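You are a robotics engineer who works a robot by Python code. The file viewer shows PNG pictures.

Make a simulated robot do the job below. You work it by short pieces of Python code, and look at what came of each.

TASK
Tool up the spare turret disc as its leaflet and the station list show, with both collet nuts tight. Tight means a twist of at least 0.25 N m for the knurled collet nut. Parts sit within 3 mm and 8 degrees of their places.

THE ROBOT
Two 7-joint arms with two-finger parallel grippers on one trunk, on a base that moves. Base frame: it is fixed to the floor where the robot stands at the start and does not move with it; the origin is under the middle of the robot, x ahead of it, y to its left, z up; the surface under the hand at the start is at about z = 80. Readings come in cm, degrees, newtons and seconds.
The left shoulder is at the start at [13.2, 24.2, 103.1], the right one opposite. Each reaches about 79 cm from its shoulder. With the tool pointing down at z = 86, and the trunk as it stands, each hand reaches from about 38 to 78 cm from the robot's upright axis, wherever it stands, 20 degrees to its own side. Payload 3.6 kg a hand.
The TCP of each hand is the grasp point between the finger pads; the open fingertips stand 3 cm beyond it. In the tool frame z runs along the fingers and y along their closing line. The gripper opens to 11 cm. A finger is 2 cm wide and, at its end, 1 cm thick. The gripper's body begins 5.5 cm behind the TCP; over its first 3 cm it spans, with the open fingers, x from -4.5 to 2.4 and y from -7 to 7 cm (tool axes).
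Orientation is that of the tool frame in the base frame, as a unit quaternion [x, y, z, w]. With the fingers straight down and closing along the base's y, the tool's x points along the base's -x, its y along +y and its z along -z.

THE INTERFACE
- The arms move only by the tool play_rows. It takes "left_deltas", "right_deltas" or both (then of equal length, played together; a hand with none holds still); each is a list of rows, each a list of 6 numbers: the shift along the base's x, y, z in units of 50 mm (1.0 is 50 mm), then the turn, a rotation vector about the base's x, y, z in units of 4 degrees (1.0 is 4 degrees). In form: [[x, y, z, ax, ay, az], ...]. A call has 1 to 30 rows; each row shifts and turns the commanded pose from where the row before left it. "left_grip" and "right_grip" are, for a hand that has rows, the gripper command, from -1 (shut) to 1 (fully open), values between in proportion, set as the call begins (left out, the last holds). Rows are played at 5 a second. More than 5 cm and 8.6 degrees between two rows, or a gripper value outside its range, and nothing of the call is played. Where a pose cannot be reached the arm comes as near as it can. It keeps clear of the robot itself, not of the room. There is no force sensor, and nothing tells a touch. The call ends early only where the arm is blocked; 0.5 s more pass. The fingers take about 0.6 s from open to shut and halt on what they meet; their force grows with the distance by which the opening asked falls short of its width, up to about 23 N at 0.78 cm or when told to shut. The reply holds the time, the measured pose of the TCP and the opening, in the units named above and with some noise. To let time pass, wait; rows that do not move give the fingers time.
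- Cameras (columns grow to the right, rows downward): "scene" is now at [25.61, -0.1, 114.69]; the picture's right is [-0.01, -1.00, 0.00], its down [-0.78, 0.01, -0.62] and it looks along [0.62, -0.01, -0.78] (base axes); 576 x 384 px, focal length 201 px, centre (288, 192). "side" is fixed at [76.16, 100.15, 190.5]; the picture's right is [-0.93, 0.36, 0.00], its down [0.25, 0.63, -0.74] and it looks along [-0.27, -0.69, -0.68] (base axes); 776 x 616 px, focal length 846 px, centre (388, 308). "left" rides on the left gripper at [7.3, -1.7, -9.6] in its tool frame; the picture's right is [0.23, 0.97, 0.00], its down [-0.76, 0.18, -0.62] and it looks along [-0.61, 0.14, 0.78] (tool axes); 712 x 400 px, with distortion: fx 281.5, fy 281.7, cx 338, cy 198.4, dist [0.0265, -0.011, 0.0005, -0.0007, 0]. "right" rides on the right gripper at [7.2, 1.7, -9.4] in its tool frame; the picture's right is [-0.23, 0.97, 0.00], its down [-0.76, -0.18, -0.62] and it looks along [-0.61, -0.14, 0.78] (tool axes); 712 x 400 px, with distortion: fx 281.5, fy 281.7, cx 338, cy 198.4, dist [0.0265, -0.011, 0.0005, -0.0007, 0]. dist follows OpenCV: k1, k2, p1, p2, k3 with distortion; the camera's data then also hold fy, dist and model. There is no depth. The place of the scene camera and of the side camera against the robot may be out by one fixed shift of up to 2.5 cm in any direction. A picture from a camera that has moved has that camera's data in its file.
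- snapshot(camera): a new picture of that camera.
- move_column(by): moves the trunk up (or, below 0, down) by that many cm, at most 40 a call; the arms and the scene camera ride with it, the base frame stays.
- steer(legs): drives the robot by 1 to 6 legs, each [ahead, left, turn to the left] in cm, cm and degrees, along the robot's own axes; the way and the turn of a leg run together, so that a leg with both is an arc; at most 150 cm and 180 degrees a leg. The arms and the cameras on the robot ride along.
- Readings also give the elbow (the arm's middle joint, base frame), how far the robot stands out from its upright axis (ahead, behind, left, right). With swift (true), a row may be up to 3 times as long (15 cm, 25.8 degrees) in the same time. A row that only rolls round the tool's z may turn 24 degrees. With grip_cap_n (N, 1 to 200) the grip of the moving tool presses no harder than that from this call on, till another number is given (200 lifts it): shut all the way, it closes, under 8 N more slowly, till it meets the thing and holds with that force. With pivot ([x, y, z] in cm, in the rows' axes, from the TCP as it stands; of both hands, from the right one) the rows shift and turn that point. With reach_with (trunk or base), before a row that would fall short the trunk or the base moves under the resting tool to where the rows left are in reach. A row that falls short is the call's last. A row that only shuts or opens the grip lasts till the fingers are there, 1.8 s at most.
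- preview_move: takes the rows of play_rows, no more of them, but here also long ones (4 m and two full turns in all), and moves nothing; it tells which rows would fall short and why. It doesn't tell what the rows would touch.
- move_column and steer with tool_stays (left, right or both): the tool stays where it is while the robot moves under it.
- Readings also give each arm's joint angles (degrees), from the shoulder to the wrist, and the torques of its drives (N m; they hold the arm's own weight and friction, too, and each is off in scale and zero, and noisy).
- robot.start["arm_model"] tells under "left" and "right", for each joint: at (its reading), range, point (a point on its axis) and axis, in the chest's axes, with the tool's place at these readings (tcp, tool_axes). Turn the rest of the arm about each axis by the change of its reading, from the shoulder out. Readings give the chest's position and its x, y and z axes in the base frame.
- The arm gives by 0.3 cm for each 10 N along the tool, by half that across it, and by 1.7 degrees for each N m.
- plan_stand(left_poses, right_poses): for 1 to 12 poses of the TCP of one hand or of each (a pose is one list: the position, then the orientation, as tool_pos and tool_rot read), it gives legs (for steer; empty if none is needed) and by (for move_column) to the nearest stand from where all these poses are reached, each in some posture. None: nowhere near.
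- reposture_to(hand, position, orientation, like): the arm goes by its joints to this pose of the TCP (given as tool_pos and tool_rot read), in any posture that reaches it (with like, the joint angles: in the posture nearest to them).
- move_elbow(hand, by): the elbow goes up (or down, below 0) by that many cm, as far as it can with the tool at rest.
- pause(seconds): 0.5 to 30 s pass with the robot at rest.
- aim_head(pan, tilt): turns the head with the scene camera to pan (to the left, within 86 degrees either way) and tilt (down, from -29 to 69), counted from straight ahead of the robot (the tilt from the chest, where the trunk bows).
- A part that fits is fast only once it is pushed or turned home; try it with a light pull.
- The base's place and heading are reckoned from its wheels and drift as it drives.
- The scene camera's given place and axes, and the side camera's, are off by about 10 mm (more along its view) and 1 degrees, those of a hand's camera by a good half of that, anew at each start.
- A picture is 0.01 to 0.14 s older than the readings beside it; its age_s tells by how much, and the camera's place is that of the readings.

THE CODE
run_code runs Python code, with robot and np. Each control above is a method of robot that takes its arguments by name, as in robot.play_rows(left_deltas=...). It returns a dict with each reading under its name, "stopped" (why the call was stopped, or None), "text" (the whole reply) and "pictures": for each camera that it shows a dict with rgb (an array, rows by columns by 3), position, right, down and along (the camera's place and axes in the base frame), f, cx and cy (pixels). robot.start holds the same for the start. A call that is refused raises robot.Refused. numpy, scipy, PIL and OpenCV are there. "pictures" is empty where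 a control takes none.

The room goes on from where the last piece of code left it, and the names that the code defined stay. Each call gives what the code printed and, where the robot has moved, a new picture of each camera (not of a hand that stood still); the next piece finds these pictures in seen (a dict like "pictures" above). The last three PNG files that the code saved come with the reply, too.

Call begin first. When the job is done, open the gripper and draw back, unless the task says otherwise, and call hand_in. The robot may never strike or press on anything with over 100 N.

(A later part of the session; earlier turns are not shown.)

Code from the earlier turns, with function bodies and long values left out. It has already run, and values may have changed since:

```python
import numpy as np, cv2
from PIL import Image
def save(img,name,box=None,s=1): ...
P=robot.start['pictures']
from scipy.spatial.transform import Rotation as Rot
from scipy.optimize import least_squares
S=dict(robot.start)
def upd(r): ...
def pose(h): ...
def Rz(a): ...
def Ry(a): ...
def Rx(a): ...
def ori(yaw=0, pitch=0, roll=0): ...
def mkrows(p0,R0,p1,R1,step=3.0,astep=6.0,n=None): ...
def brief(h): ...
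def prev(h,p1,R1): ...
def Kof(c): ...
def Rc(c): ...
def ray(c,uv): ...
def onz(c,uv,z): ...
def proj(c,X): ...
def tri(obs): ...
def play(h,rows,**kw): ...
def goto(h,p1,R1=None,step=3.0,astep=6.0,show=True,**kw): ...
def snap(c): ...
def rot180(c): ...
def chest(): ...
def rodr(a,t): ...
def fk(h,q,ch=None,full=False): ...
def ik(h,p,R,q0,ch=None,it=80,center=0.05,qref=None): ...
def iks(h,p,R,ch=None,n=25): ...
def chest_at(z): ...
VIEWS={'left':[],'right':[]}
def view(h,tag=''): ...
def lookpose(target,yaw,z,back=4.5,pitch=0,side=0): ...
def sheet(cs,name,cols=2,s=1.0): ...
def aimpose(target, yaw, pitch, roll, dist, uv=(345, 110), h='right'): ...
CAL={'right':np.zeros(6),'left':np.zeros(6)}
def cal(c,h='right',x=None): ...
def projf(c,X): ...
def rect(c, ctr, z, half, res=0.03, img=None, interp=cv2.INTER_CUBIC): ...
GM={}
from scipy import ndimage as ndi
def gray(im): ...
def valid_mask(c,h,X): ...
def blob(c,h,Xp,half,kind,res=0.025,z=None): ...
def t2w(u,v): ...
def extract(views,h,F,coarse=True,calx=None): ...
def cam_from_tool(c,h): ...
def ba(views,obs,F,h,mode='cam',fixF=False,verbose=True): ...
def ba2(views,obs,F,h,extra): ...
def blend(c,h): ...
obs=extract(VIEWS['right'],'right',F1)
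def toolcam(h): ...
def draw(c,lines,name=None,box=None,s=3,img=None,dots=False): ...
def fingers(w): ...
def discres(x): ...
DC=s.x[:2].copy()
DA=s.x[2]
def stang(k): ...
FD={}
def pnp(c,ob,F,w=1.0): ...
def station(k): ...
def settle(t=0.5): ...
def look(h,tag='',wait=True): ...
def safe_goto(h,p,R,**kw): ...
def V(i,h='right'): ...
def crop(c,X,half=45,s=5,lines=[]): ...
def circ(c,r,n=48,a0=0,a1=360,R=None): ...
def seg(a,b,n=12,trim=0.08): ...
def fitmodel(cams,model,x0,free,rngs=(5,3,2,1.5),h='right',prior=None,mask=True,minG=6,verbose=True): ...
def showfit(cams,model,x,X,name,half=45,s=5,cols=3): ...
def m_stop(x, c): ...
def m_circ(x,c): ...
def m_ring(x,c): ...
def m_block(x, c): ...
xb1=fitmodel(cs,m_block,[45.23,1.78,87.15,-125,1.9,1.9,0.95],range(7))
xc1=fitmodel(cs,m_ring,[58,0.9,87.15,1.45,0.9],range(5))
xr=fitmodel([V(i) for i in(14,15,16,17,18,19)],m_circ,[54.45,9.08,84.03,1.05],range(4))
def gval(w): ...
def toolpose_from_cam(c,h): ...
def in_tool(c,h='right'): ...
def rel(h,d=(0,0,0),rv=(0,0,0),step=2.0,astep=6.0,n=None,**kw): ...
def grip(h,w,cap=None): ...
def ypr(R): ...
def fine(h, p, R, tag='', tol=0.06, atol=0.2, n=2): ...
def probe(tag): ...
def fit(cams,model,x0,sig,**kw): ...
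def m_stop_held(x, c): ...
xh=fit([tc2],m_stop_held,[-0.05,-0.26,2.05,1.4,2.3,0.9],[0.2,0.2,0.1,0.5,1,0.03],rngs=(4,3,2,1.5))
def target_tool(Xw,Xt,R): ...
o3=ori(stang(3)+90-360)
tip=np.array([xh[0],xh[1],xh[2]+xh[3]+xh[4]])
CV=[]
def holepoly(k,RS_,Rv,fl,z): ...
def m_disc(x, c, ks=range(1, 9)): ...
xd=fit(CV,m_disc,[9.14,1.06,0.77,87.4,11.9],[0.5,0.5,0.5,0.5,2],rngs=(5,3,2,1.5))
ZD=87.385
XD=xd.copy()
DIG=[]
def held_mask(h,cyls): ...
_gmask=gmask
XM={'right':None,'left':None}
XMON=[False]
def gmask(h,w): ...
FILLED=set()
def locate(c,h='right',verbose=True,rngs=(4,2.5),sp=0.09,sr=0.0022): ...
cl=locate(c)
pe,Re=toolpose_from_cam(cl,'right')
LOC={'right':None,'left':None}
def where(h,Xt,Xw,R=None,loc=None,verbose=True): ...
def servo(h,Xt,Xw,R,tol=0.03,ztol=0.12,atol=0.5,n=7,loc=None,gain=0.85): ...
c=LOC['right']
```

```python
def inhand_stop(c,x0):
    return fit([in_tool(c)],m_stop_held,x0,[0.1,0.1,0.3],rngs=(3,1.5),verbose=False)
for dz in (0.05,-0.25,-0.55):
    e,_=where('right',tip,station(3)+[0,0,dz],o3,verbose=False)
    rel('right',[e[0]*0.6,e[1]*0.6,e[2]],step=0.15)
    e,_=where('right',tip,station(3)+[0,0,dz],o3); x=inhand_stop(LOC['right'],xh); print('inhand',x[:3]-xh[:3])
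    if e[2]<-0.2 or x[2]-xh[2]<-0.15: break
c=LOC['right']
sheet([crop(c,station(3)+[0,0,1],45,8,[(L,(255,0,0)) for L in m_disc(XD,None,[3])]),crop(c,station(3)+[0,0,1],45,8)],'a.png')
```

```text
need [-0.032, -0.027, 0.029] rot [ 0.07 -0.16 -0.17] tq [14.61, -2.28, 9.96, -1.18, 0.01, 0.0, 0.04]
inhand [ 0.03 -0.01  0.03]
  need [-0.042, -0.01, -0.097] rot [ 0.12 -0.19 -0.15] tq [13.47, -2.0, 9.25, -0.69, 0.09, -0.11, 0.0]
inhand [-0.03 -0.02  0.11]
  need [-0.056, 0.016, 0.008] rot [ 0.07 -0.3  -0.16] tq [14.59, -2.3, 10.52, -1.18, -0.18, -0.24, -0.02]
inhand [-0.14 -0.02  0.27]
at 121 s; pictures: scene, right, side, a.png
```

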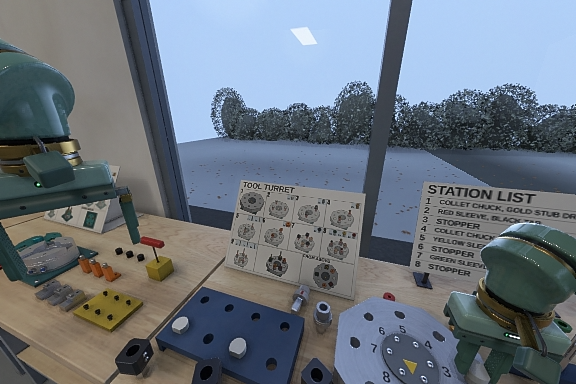

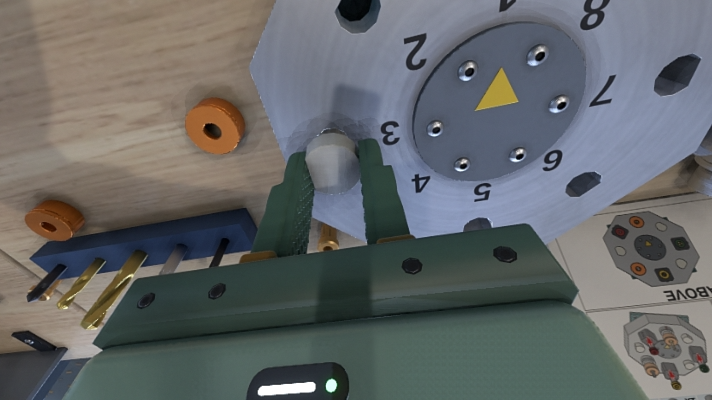

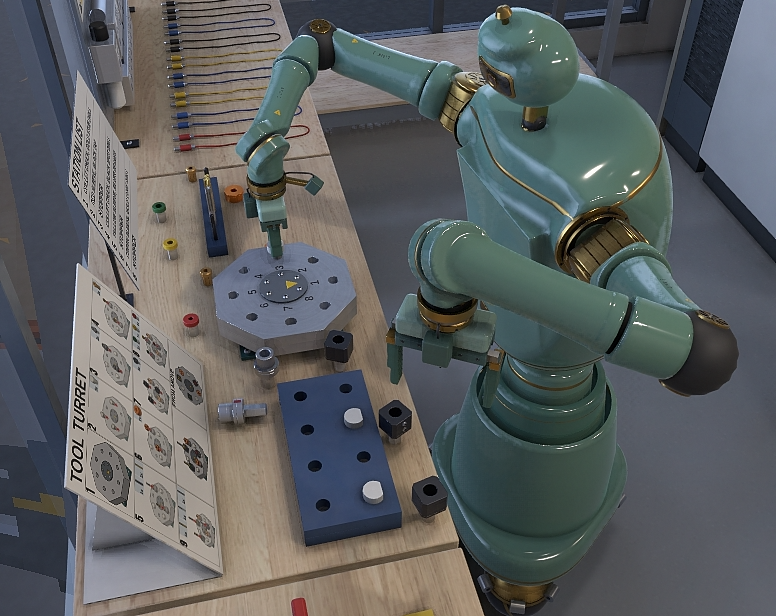

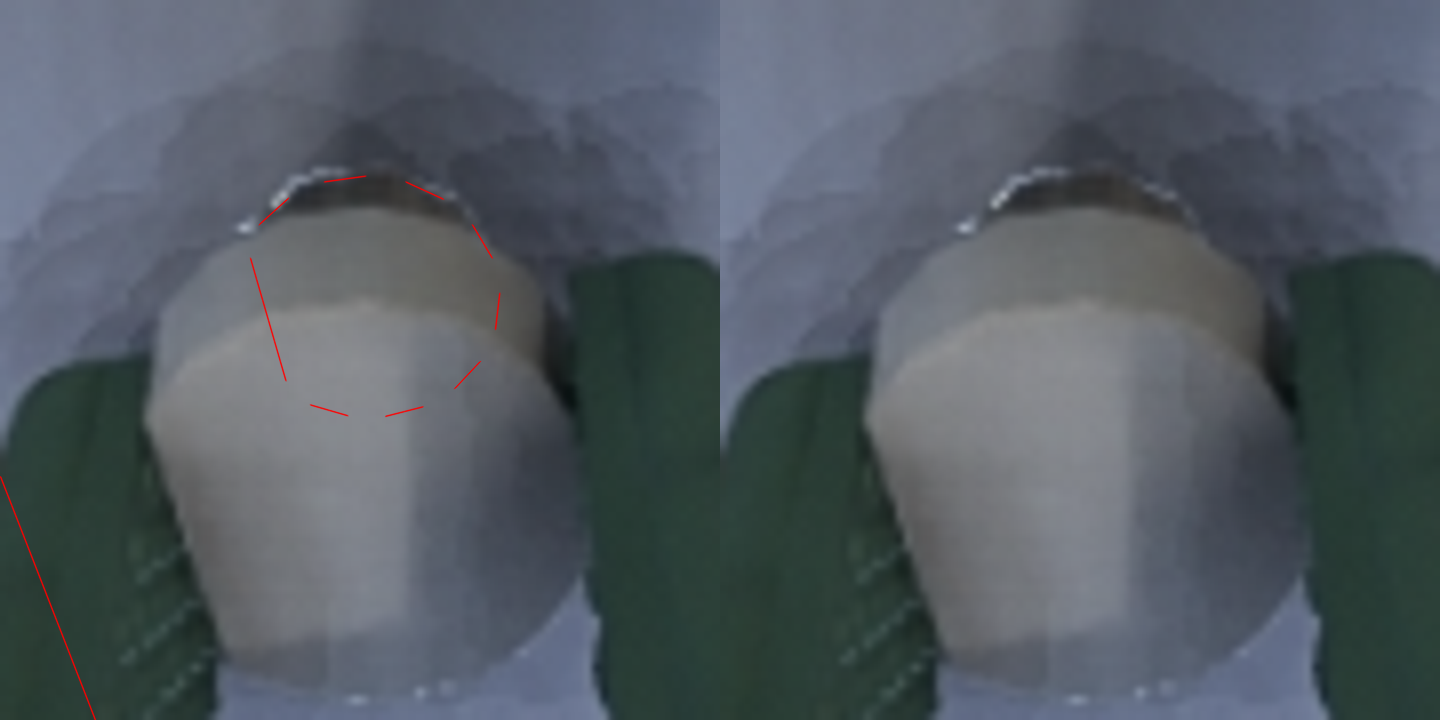

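```python
def m_stop_top(x,c): return [circ([x[0],x[1],x[2]],1.56,40,-48,228)]
for st in (0.5,0.5,0.3,0.2,0.15,0.15):
    rel('right',[0,0,-st],step=0.25)
    e,_=where('right',tip,station(3),o3)
    x=fit([in_tool(LOC['right'])],m_stop_top,xh[:3],[0.01,0.1,0.3],rngs=(3,1.5),verbose=False); print('   inhand',x[:3]-xh[:3])
c=LOC['right']
sheet([crop(c,station(3)+[0,0,1],45,8)],'a.png',1)
```

```text
need [-0.056, 0.018, 1.075] rot [-0.01 -0.29 -0.17] tq [14.45, -1.8, 9.88, -1.05, -0.17, -0.23, 0.0]
   inhand [-0.01 -0.01  0.08]
  need [-0.05, 0.019, 1.556] rot [-0.02 -0.33 -0.17] tq [14.6, -2.38, 9.99, -1.42, -0.29, -0.26, 0.01]
   inhand [-0.   -0.01  0.05]
  need [-0.046, 0.019, 1.788] rot [-0.   -0.28 -0.18] tq [14.35, -1.89, 9.94, -0.99, -0.27, -0.31, 0.0]
   inhand [-0.   -0.01  0.05]
  need [-0.039, 0.018, 1.948] rot [ 0.03 -0.28 -0.16] tq [14.39, -2.54, 9.9, -1.25, -0.2, -0.29, 0.03]
   inhand [ 0.   -0.01  0.03]
  need [-0.043, 0.017, 2.155] rot [-0.01 -0.24 -0.19] tq [14.58, -1.63, 9.85, -1.12, -0.2, -0.23, 0.03]
   inhand [ 0.   -0.01  0.02]
  need [-0.042, 0.016, 2.15] rot [ 0.05 -0.28 -0.12] tq [13.12, -2.22, 8.54, -1.3, -0.44, -0.62, 0.01]
   inhand [ 0.   -0.01  0.02]
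at 128 s; pictures: scene, right, side, a.png
```

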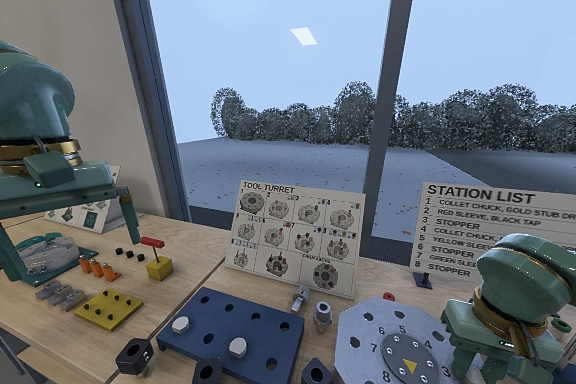

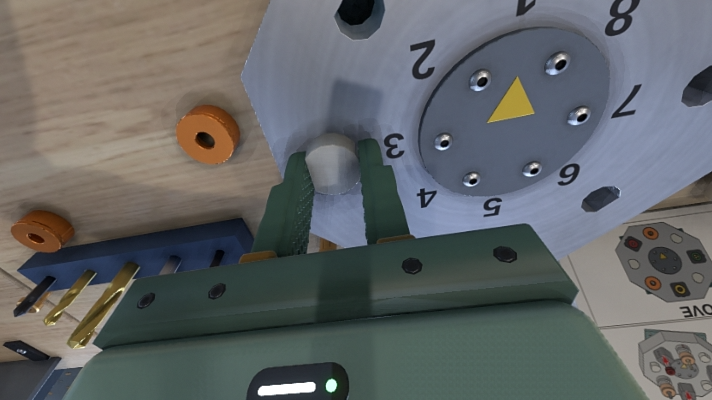

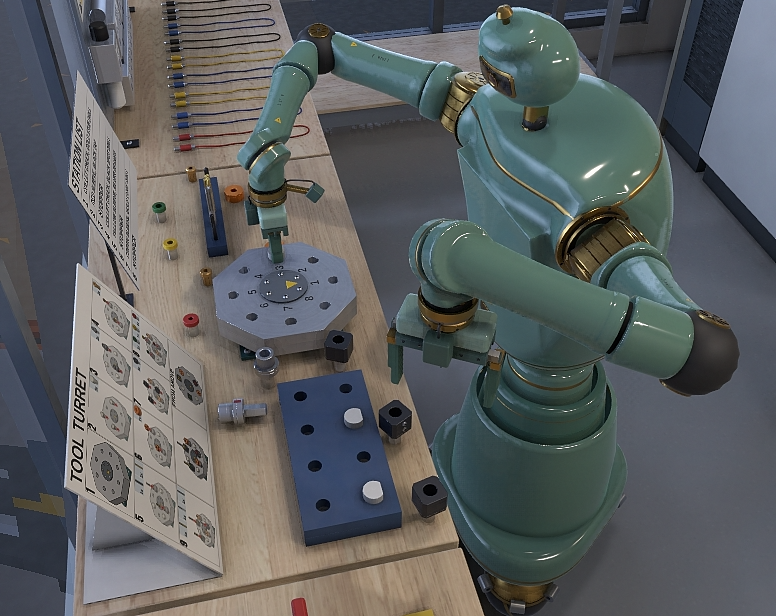

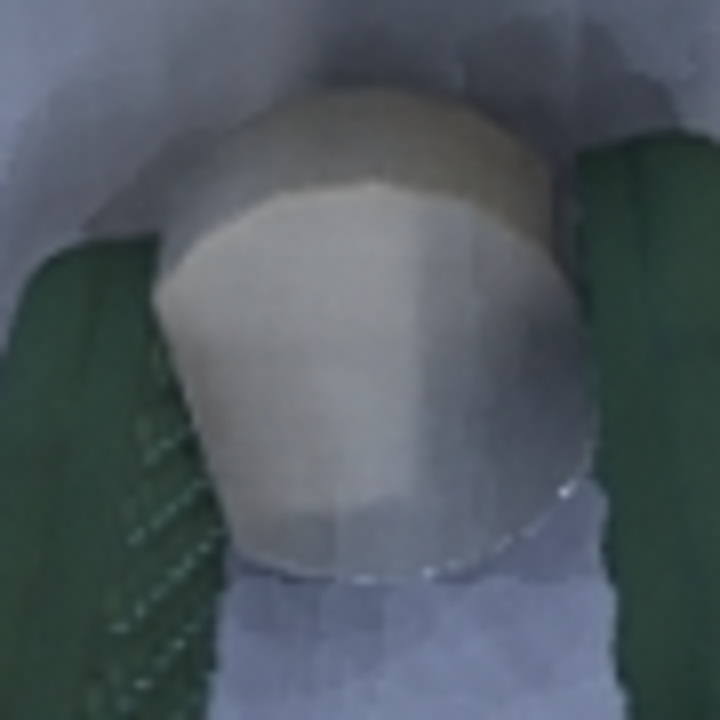

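```python
for st in (0.25,-0.35,-0.15,-0.15,0.3,0.15):
    rel('right',[0,0,-st],step=0.25)
    e,_=where('right',tip,station(3),o3)
    x=fit([in_tool(LOC['right'])],m_stop_top,xh[:3],[0.01,0.1,0.3],rngs=(3,1.5),verbose=False); print('   step',st,'inhand',x[:3]-xh[:3])
```

```text
need [-0.05, 0.012, 2.196] rot [ 0.01  0.   -0.13] tq [10.05, -2.98, 5.49, -0.72, -0.17, -0.48, 0.0]
   step 0.25 inhand [ 0.01 -0.02  0.02]
  need [-0.039, 0.018, 2.182] rot [ 0.02 -0.16 -0.17] tq [13.13, -2.31, 9.21, -1.18, -0.2, -0.28, -0.02]
   step -0.35 inhand [ 0.01 -0.02  0.02]
  need [-0.032, 0.023, 2.145] rot [-0.02 -0.34 -0.17] tq [15.35, -2.87, 10.62, -1.05, -0.29, -0.25, 0.02]
   step -0.15 inhand [ 0.   -0.01  0.02]
  need [-0.029, 0.023, 1.984] rot [ 0.02 -0.34 -0.17] tq [14.95, -1.7, 10.26, -1.27, -0.29, -0.25, 0.03]
   step -0.15 inhand [ 0.   -0.02  0.03]
  need [-0.034, 0.021, 2.18] rot [ 0.03 -0.17 -0.16] tq [13.53, -1.55, 8.64, -1.14, -0.24, -0.29, 0.04]
   step 0.3 inhand [ 0.01 -0.01  0.03]
  need [-0.042, 0.02, 2.188] rot [ 0.01 -0.1  -0.17] tq [12.69, -1.99, 7.81, -1.0, -0.22, -0.34, 0.01]
   step 0.15 inhand [ 0.01 -0.02  0.02]
at 134 s; pictures: scene, side
```

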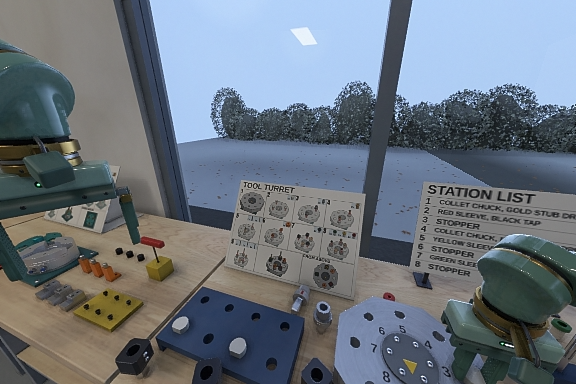

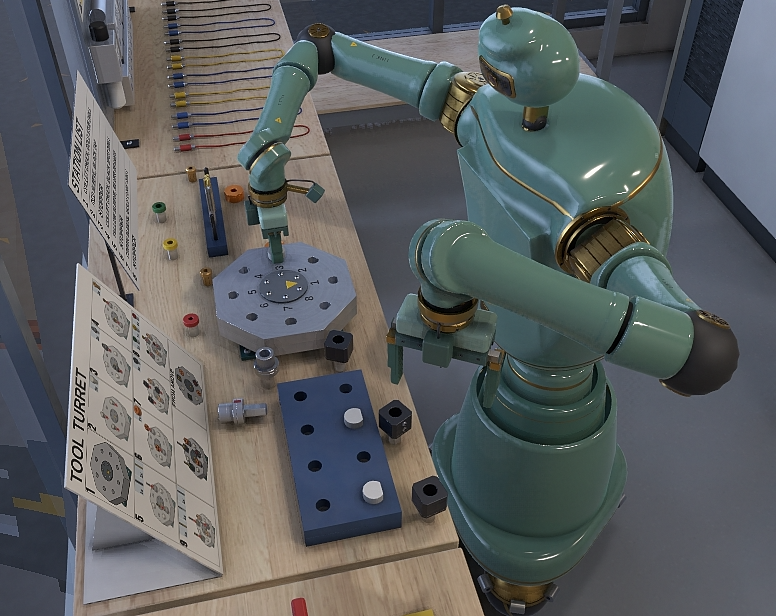

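```python
rel('right',[0,0,0.12]); grip('right',4.6); rel('right',[0,0,4],step=1); XM['right']=None; FILLED.add(3)
c=locate(look('right'))
x=fit([c],m_stop,[*station(3)[:2],ZD+1.42,stang(3),1.56,1.171],[0.3,0.3,0.3,5]); print('off',x[:3]-station(3),x[3]-stang(3))
showfit([c],m_stop,x,x[:3],'a.png',60,6,1)
rel('right',[0,0,2])
xs2=np.array([47.96,17.17,85.53,172.3,1.56,1.171])
fl=Rz(xs2[3]).apply([1,0,0]); pick=np.r_[xs2[:2],0]-fl*0.26; o=ori(xs2[3]+90-360)
print(prev('right',pick+[0,0,96],o))
for q in iks('right',pick+[0,0,87.4],o,n=8): print(np.round(q[0]),q[1])
```

```text
fit [0.225, -0.142, 0.092, 0.005, 0.006, 0.001] n [365] mad 0.162
fit [49.083, -23.281, 88.861, 261.933, 1.56, 1.171] n [56] mad 0.08
off [-0.04  0.01  1.48] 0.09020379358258879
every row is in reach
[ 103.  -23. -102.   52. -111.   97.  -38.] 0.48361560666324266
at 138 s; pictures: scene, right, side, a.png
```

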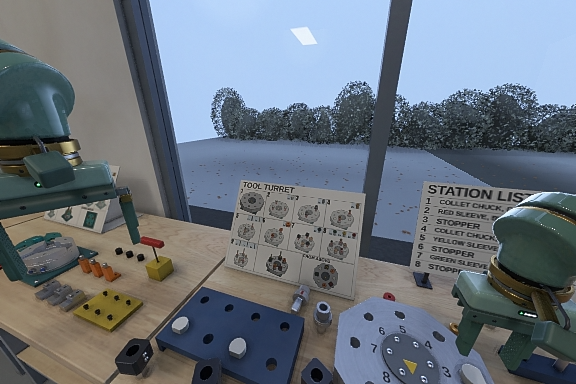

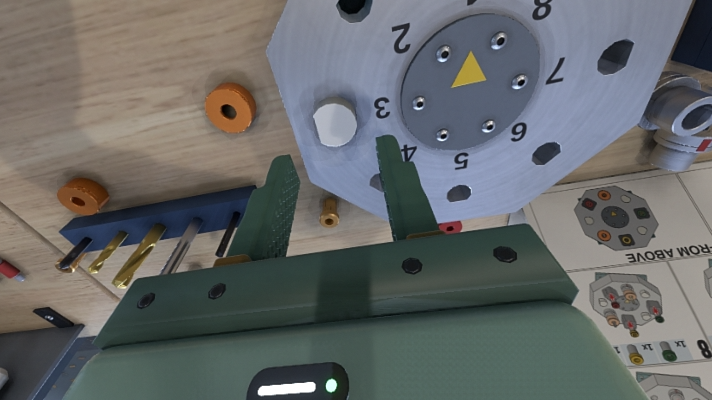

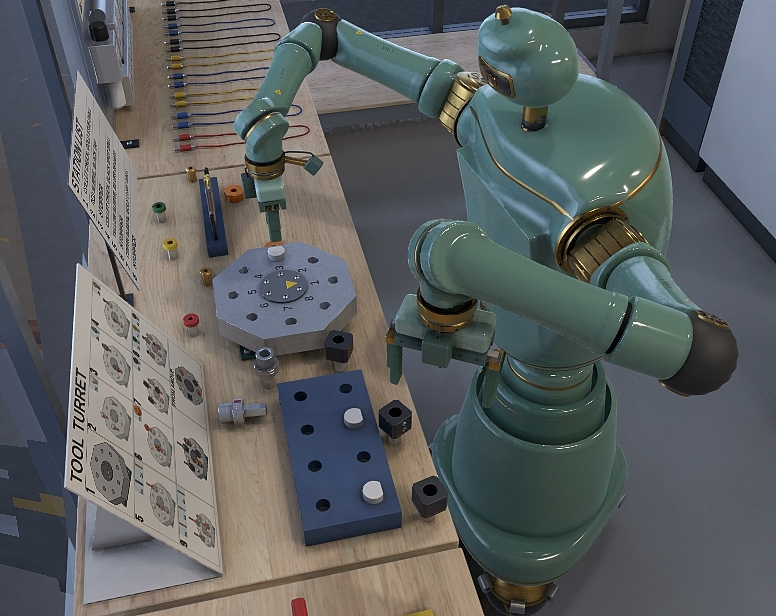

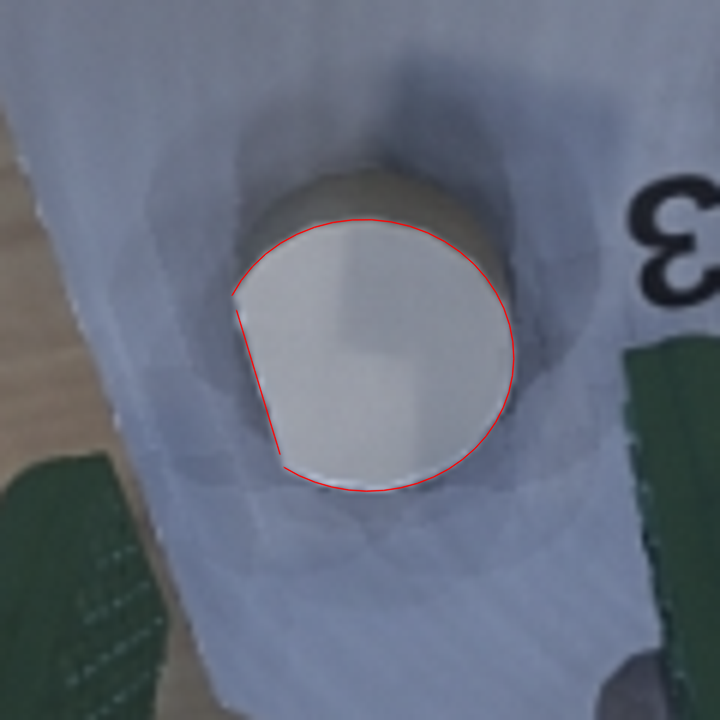

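```python
safe_goto('right',[45,-26,102],ori(-20),grip=1)
r=upd(robot.steer(legs=[[2.0,19,0]])); print(r['text'])
```

```text
right t 139.2 pos [ 45.05 -26.27 101.96] ypr [-20.   -0.2   0.1] w 10.98 J [134.7, 56.7, -109.8, 116.5, -106.0, 108.2, -137.8] stop None
time_s: 141.1
left_tool_pos: [44.08, 54.97, 111.96]
left_tool_rot: [-0.424, 0.906, 0.0, 0.002]
left_width: 11.01
left_joint angles: [159.0, 66.2, -120.2, 108.8, -111.5, 131.9, -138.1]
left_joint torques: [9.8, -7.5, 7.42, -2.53, 0.06, 0.09, -0.02]
left_elbow: [21.21, 70.6, 122.63]
right_tool_pos: [47.26, -7.26, 101.87]
right_tool_rot: [0.172, 0.985, 0.001, -0.001]
right_width: 10.98
right_joint angles: [134.6, 56.6, -109.9, 116.4, -106.0, 108.1, -137.9]
right_joint torques: [12.05, -4.98, 9.34, -1.56, -0.03, 0.08, 0.0]
right_elbow: [29.12, -29.71, 120.47]
trunk travel left (down, up): [-22.7, 53.6]
robot x, y, heading: [1.91, 18.87, -0.1]
stands out: [50.6, 28.9, 59.1, 55.8]
chest position: [10.09, 18.87, 111.41]
chest axes: [[0.9753, 0.0017, -0.2211], [-0.0019, 1.0, -0.0007], [0.2211, 0.0011, 0.9753]]
head pan, tilt: [10.0, 19.9]
at 141 s; pictures: scene, right, left, side
```

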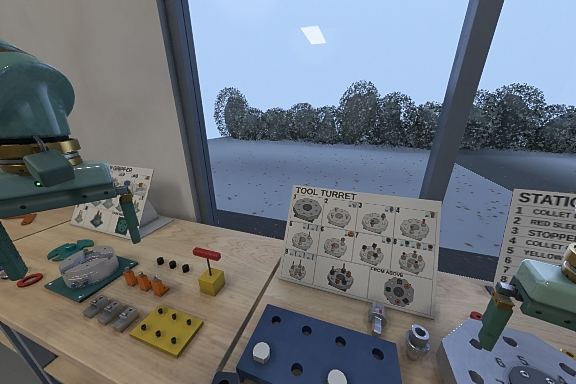

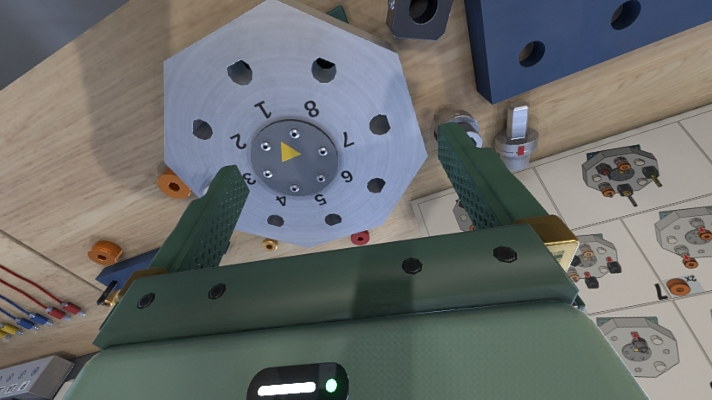

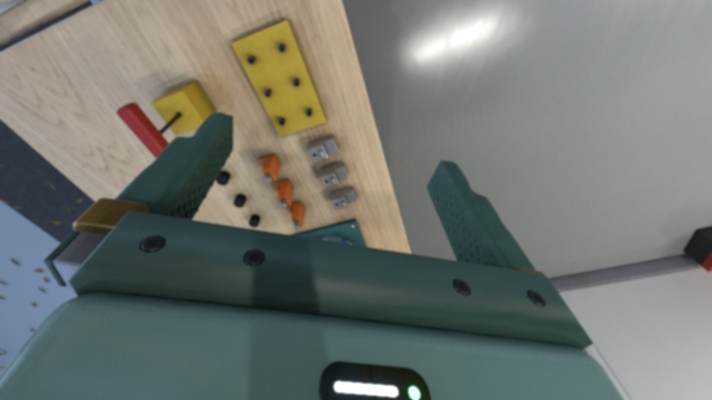

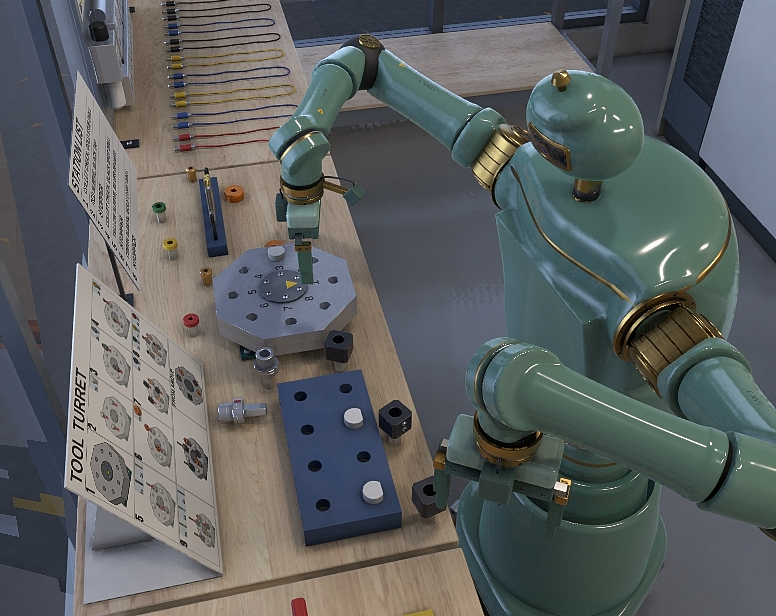

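```python
OBJ={'s2':np.array([47.96,17.17,85.53,172.3]),'s3':np.array([49.965,31.354,85.53,172.1]),'b1':xb1[:4].copy(),'ch1':np.r_[xc1[:3],0],'rk':np.r_[xr[:3],0],'lie':np.array([64.31,6.38,84.3,0])}
def shift_world(dx,dy,da):
    global DC,DA,DIG
    R=Rz(da).as_matrix(); c0=np.r_[DC,0]; T=lambda X:(X-c0)@R.T+c0+[dx,dy,0]
    DIG=[T(d) for d in DIG]
    for k in FD: FD[k]=T(FD[k])
    for k in OBJ: OBJ[k][:3]=T(OBJ[k][:3]); OBJ[k][3]+=da
    DC=DC+[dx,dy]; DA=DA+da
def reanchor(cams,h='right'):
    out=[]
    for c in cams:
        b=blob(c,h,FD['tri'],2.2,'tri'); d=np.zeros(3) if b is None else b[0]-FD['tri']
        c2=dict(c); c2['position']=c['position']-d
        cl=locate(c2,h,rngs=(5,4,2.5),sp=0.3,sr=0.006,verbose=True)
        R=Rc(c)@Rc(cl).T; Xn=R@(np.r_[DC,ZD]-cl['position'])+c['position']
        out.append(np.r_[Xn-np.r_[DC,ZD],np.degrees(Rot.from_matrix(R).as_rotvec())])
    out=np.array(out); print(out); m=out.mean(0); shift_world(m[0],m[1],m[5]); print('disc',DC,DA)
GM['right']=_gmask('right',11)
cs=[look('right')]
for yaw in(-70,-120):
    pp,o=lookpose(DC,yaw,100,4)
    if safe_goto('right',pp,o): cs.append(look('right'))
reanchor(cs)
```

```text
right t 143.9 pos [ 48.99 -10.72 100.19] ypr [-69.9  -0.    0. ] w 10.98 J [129.8, 60.0, -108.2, 112.3, -111.0, 109.7, -95.2] stop None
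right t 146.7 pos [ 52.52 -10.53  99.85] ypr [-120.2    0.1    0.1] w 10.98 J [124.1, 55.6, -104.3, 103.9, -113.4, 110.6, -48.7] stop None
fit [0.115, -0.195, -0.042, 0.006, 0.002, 0.0] n [563] mad 0.081
fit [-0.141, -0.14, 0.161, 0.008, -0.005, 0.002] n [533] mad 0.078
fit [-0.128, 0.02, 0.159, 0.001, -0.007, 0.0] n [527] mad 0.081
[[ 0.02 -0.23 -0.13  0.35  0.12  0.01]
 [ 0.05 -0.21  0.08  0.45 -0.3   0.11]
 [ 0.01 -0.16  0.1   0.04 -0.38  0.01]]
disc [ 50.45 -14.44] 171.88522855176595
at 147 s; pictures: scene, right, side
```

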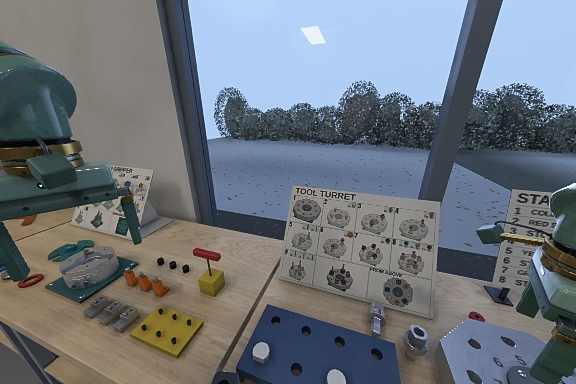

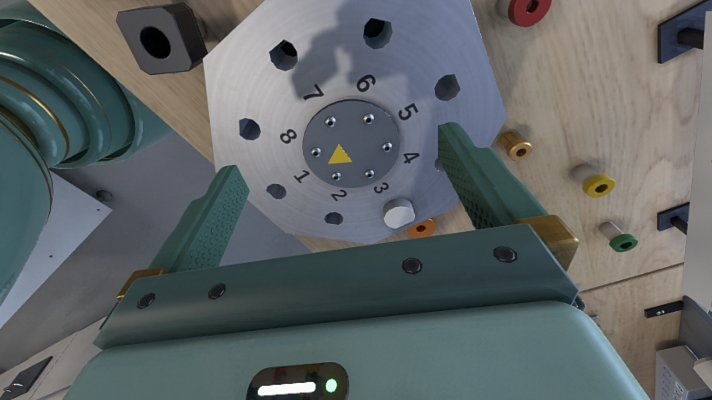

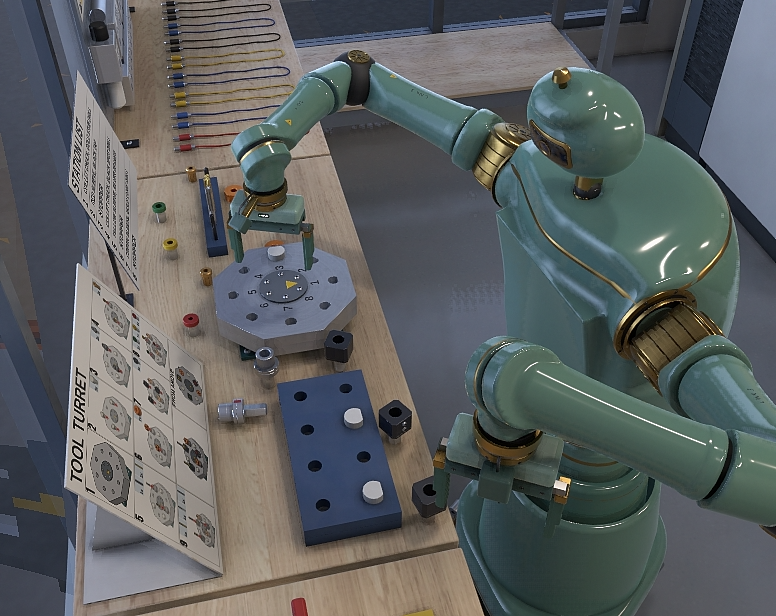

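```python
h='right'
ids_old=list(range(14)); ids_new=[c['id'] for c in cs]
HE=[]
fl_=set(FILLED)
for i in ids_old+ids_new:
    FILLED.clear(); FILLED.update(set() if i<14 else fl_)
    c=V(i); c2=dict(c)
    if i<14: c2['position']=c['position']+[0.03,-0.2,0]
    cl=locate(c2,rngs=(4,2.5),sp=1.0,sr=0.03,verbose=False); HE.append((i,cl))
FILLED.clear(); FILLED.update(fl_)
def he_res(x):
    r=[]
    for i,cl in HE:
        c=cal(VIEWS[h][i],h,x[:6]); w=x[6:12] if i<14 else x[12:18]
        Rw=Rot.from_rotvec(w[3:]).as_matrix(); c0=np.r_[DC,ZD]
        pv=Rw@(cl['position']-c0)+c0+w[:3]; Rv=Rw@Rc(cl)
        # compare at a point 18 cm along the view
        a=np.array([0,-4,17.])
        r.append(((pv+Rv@a)-(c['position']+Rc(c)@a))/0.06); r.append(np.degrees(Rot.from_matrix(Rv@Rc(c).T).as_rotvec())/0.1)
    r.append(x[9:11]/0.0005); r.append(x[15:17]/0.0005); r.append([(x[8]-x[14])/0.03])
    return np.concatenate(r)
s=least_squares(he_res,np.r_[CAL[h],np.zeros(12)])
print('old',CAL[h][:3],np.degrees(CAL[h][3:])); print('new',s.x[:3],np.degrees(s.x[3:6])); print(s.x[6:9],np.degrees(s.x[9:12]),s.x[12:15],np.degrees(s.x[15:18]))
print(s.fun[:-5].reshape(-1,6)*[.06,.06,.06,.1,.1,.1])
cov=np.linalg.inv(s.jac.T@s.jac); print('sd',np.sqrt(np.diag(cov))[:3],np.degrees(np.sqrt(np.diag(cov))[3:6]))
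old=CAL[h].copy(); CAL[h]=s.x[:6].copy(); tc=toolcam(h); print(tc['position']); HEs=s.x.copy()
draw(tc,fingers(11),'a.png',(130,100,580,290),3.5,img=VIEWS['right'][5]['rgb']);
```

```text
old [ 0.1   0.15 -1.3 ] [ 0.02  0.2  -0.5 ]
new [ 0.17  0.02 -1.36] [-0.3   0.13 -0.82]
[-0.03  0.21  0.04] [-0.01 -0.    0.2 ] [0.01 0.01 0.04] [ 0.   -0.01  0.21]
[[-0.01 -0.    0.1  -0.02 -0.02 -0.04]
 [ 0.04 -0.03  0.08  0.07  0.15 -0.03]
 [-0.03 -0.06 -0.11  0.01  0.03 -0.02]
 [-0.03  0.04 -0.05 -0.03 -0.03  0.  ]
 [ 0.03  0.01 -0.05 -0.03  0.08 -0.  ]
 [-0.06  0.04 -0.03 -0.04  0.01  0.07]
 [ 0.01  0.02  0.06 -0.03 -0.09  0.01]
 [ 0.05 -0.09 -0.07  0.08 -0.08  0.  ]
 [ 0.02  0.02  0.04 -0.04  0.04  0.03]
 [ 0.01 -0.06  0.01  0.05  0.07 -0.11]
 [-0.03  0.    0.   -0.    0.   -0.01]
 [-0.02  0.06  0.    0.01  0.06 -0.01]
 [ 0.01  0.04 -0.07  0.01 -0.16  0.01]
 [ 0.02  0.01  0.11  0.1  -0.09  0.05]
 [-0.    0.02  0.12  0.07  0.01  0.04]
 [-0.    0.02 -0.07 -0.12  0.09 -0.07]
 [ 0.   -0.04 -0.08  0.02 -0.04  0.03]]
sd [0.03 0.04 0.05] [0.03 0.06 0.08]
[  7.98   1.98 -10.51]
at 147 s; pictures: a.png
```

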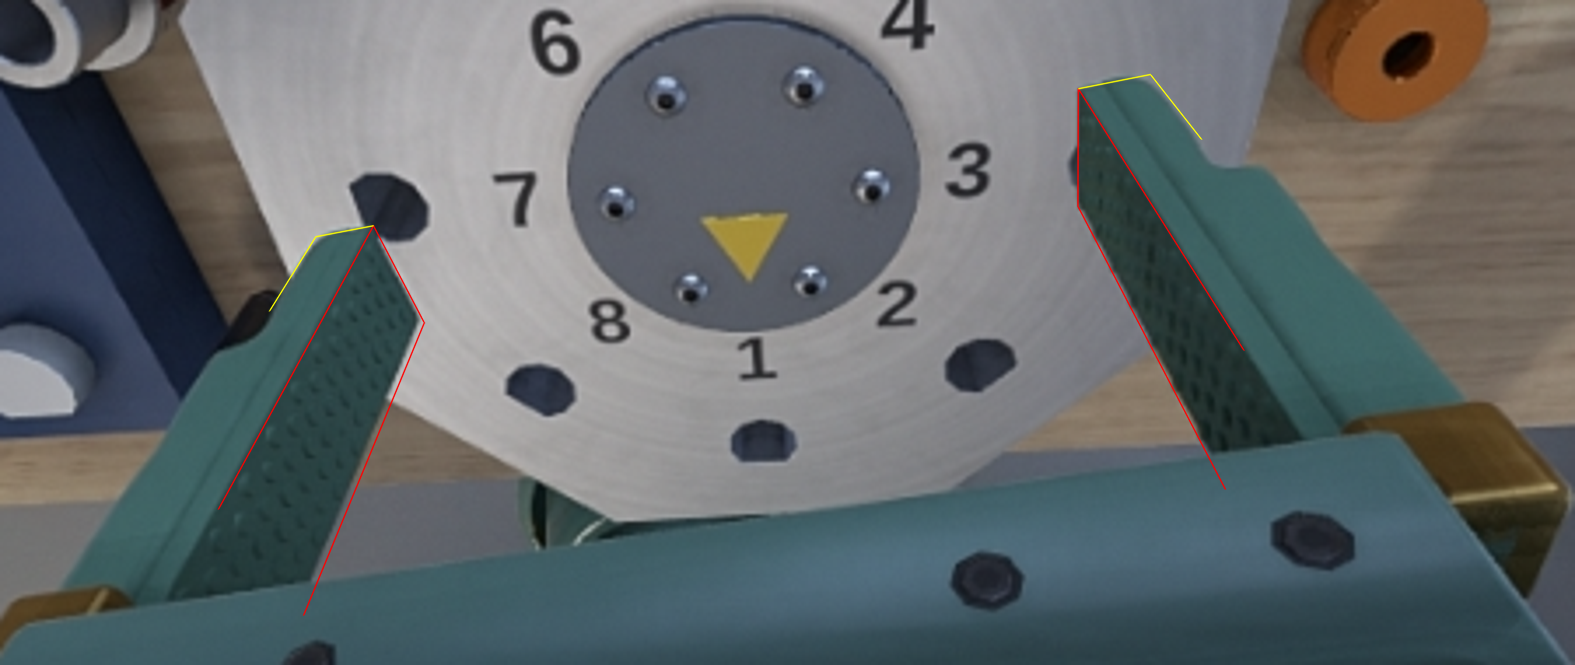

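```python
shift_world(0.01,0.01,0.0); ob_=({k:v.copy() for k,v in OBJ.items()}); shift_world(0,0,0.21); OBJ.update(ob_)
dz=0.04; ZD+=dz; XD[3]=ZD; DIG=[d+[0,0,dz] for d in DIG]
for k in FD: FD[k]=FD[k]+[0,0,dz]
def force(h,t0,t1=None):
    # external force on the tool (N), from the change of the first four joint torques
    t1=np.array(S[h+'_joint torques']) if t1 is None else t1
    p,R,pts,axs=fk(h,S[h+'_joint angles'],None,True)
    J=np.cross(axs,(p-pts)/100)[:4]
    return -np.linalg.lstsq(J,(t1-np.array(t0))[:4],rcond=None)[0]
def tq(h,n=2):
    a=[np.array(S[h+'_joint torques'])]
    for i in range(n-1): settle(); a.append(np.array(S[h+'_joint torques']))
    return np.mean(a,0)
def pick_stopper(key):
    x0=np.r_[OBJ[key],1.56,1.171]; o=ori(x0[3]+90-360)
    pk=lambda x:np.r_[x[:2],0]-Rz(x[3]).apply([0.2,0,0])
    if not safe_goto('right',pk(x0)+[0,0,97],o,grip=gval(4.8)): return
    c=fine('right',pk(x0)+[0,0,90],o,n=1); x=fit([c],m_stop,x0,[0.5,0.5,0.05,5]); o=ori(x[3]+90-360)
    c=fine('right',pk(x)+[0,0,88.6],o,n=1); x=fit([c],m_stop,x,[0.5,0.5,0.05,5],rngs=(3,1.5))
    pe,Re=toolpose_from_cam(c,'right'); rel('right',pk(x)+[0,0,87.45]-pe,step=0.5)
    c=look('right'); xt=fit([in_tool(c)],m_stop,[0,-0.2,1.92,-90,1.56,1.171],[0.3,0.3,0.1,5],rngs=(3,1.5))
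    return xt
xt=pick_stopper('s2')
showfit([in_tool(V(-1))],m_stop,xt,xt[:3],'a.png',60,6,1)
```

```text
right t 149.6 pos [48.15 16.89 96.91] ypr [-97.5   0.1  -0.1] w 4.98 J [114.8, 16.4, -95.6, 100.6, -111.4, 103.7, -31.6] stop None
fine [47.9  16.94 89.91] [-97.61  -0.    -0.01] err [0.27 0.01 0.09] [-0.   -0.01 -0.05]
fit [47.948, 17.102, 85.546, 172.405, 1.56, 1.171] n [55] mad 0.14
fine [48.29 17.27 88.55] [-97.58   0.03  -0.15] err [-0.14 -0.19  0.05] [ 0.01 -0.15 -0.01]
fit [48.018, 17.213, 85.517, 172.252, 1.56, 1.171] n [56] mad 0.081
fit [0.007, -0.236, 1.957, -90.004, 1.56, 1.171] n [56] mad 0.07
at 155 s; pictures: scene, right, side, a.png
```

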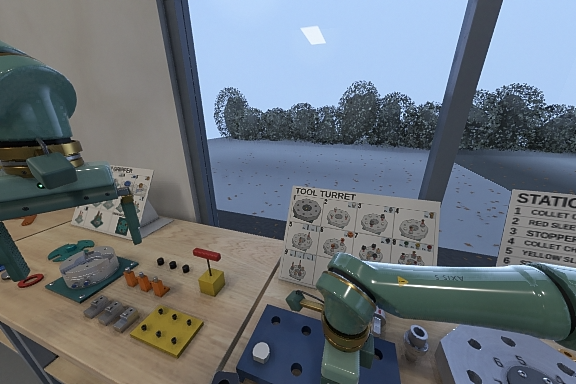

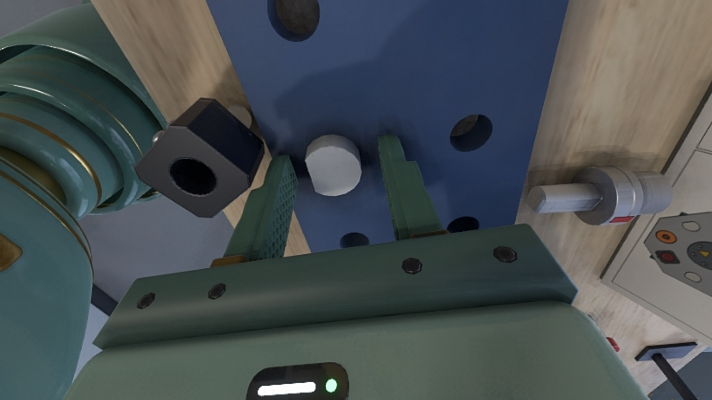

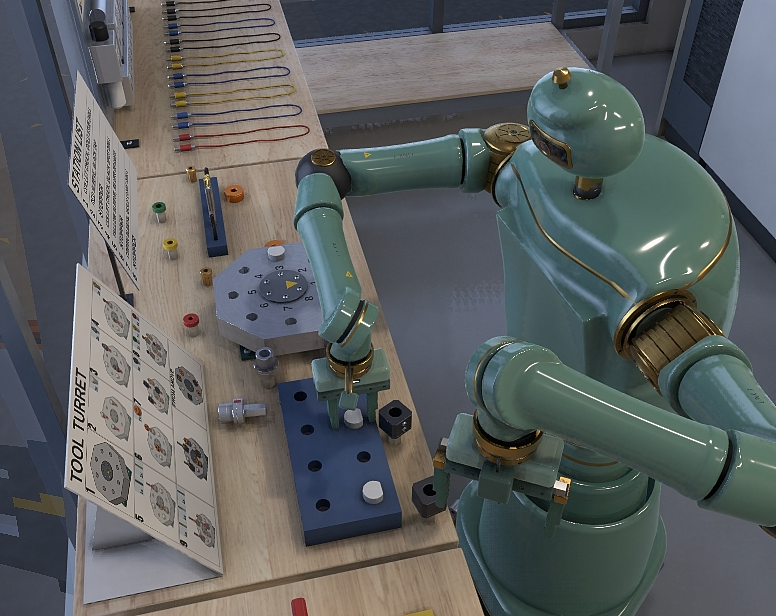

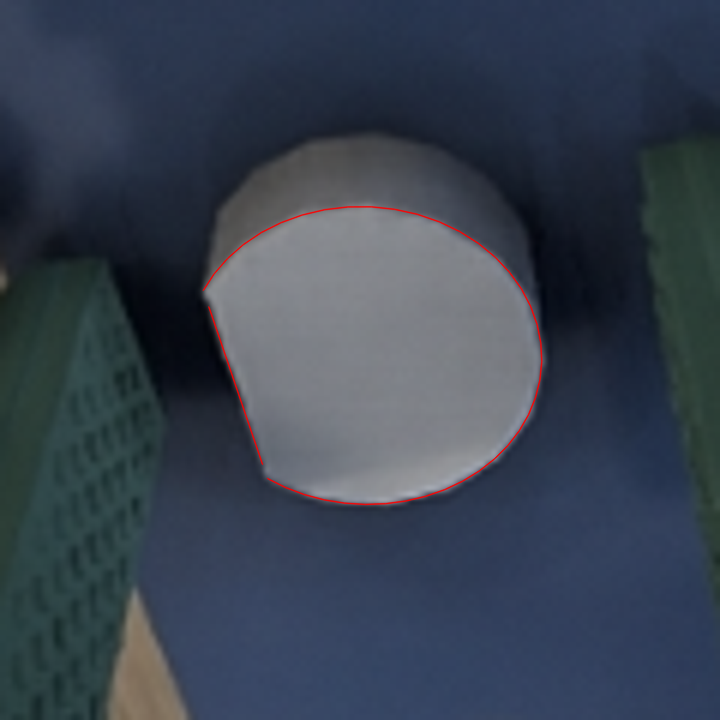

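```python
c=V(-1)
print('w',grip('right',0,cap=15))
rel('right',[0,0,1.5],step=0.5); rel('right',[0,0,6],step=1); c2=look('right')
X=onz(c,(192,177),87.05); print(X)
xb2=fit([c],m_block,[*X,-160+0,2.07,2.07,1.016],[0.5,0.5,0.1,30],rngs=(8,6,4,2,1.5))
xo=fit([V(15)],m_block,[*onz(V(15),(1123-712,33),87.05),xb2[3],2.07,2.07,1.016],[0.5,0.5,0.1,30])
xh=fit([in_tool(c2)],m_stop_held,[0.0,-0.22,xt[2],1.44,2.06,0.97],[0.2,0.2,0.04,0.1,0.2,0.03],rngs=(3,2,1.5))
sheet([crop(c,xb2[:3],80,4,[(L,(255,0,0)) for L in m_block(xb2,0)]),crop(in_tool(c2),[0,0,3],40,8,[(L,(255,0,0)) for L in m_stop_held(xh,0)])],'a.png')
a=snap('side'); sheet([np.array(Image.fromarray(i['rgb'][380:460,360:440]).resize((640,640),Image.BICUBIC)) for i in(P['side'],a)],'b.png')
```

```text
w 2.7
[42.12 20.08 87.05]
fit [42.148, 20.052, 87.037, -159.37, 2.07, 2.07, 1.016] n [79] mad 0.103
fit [42.101, 20.068, 87.154, -159.374, 2.07, 2.07, 1.016] n [75] mad 0.132
fit [-0.07, -0.215, 2.001, 1.376, 2.019, 0.977] n [59] mad 0.103
at 161 s; pictures: scene, right, side, a.png, b.png
```

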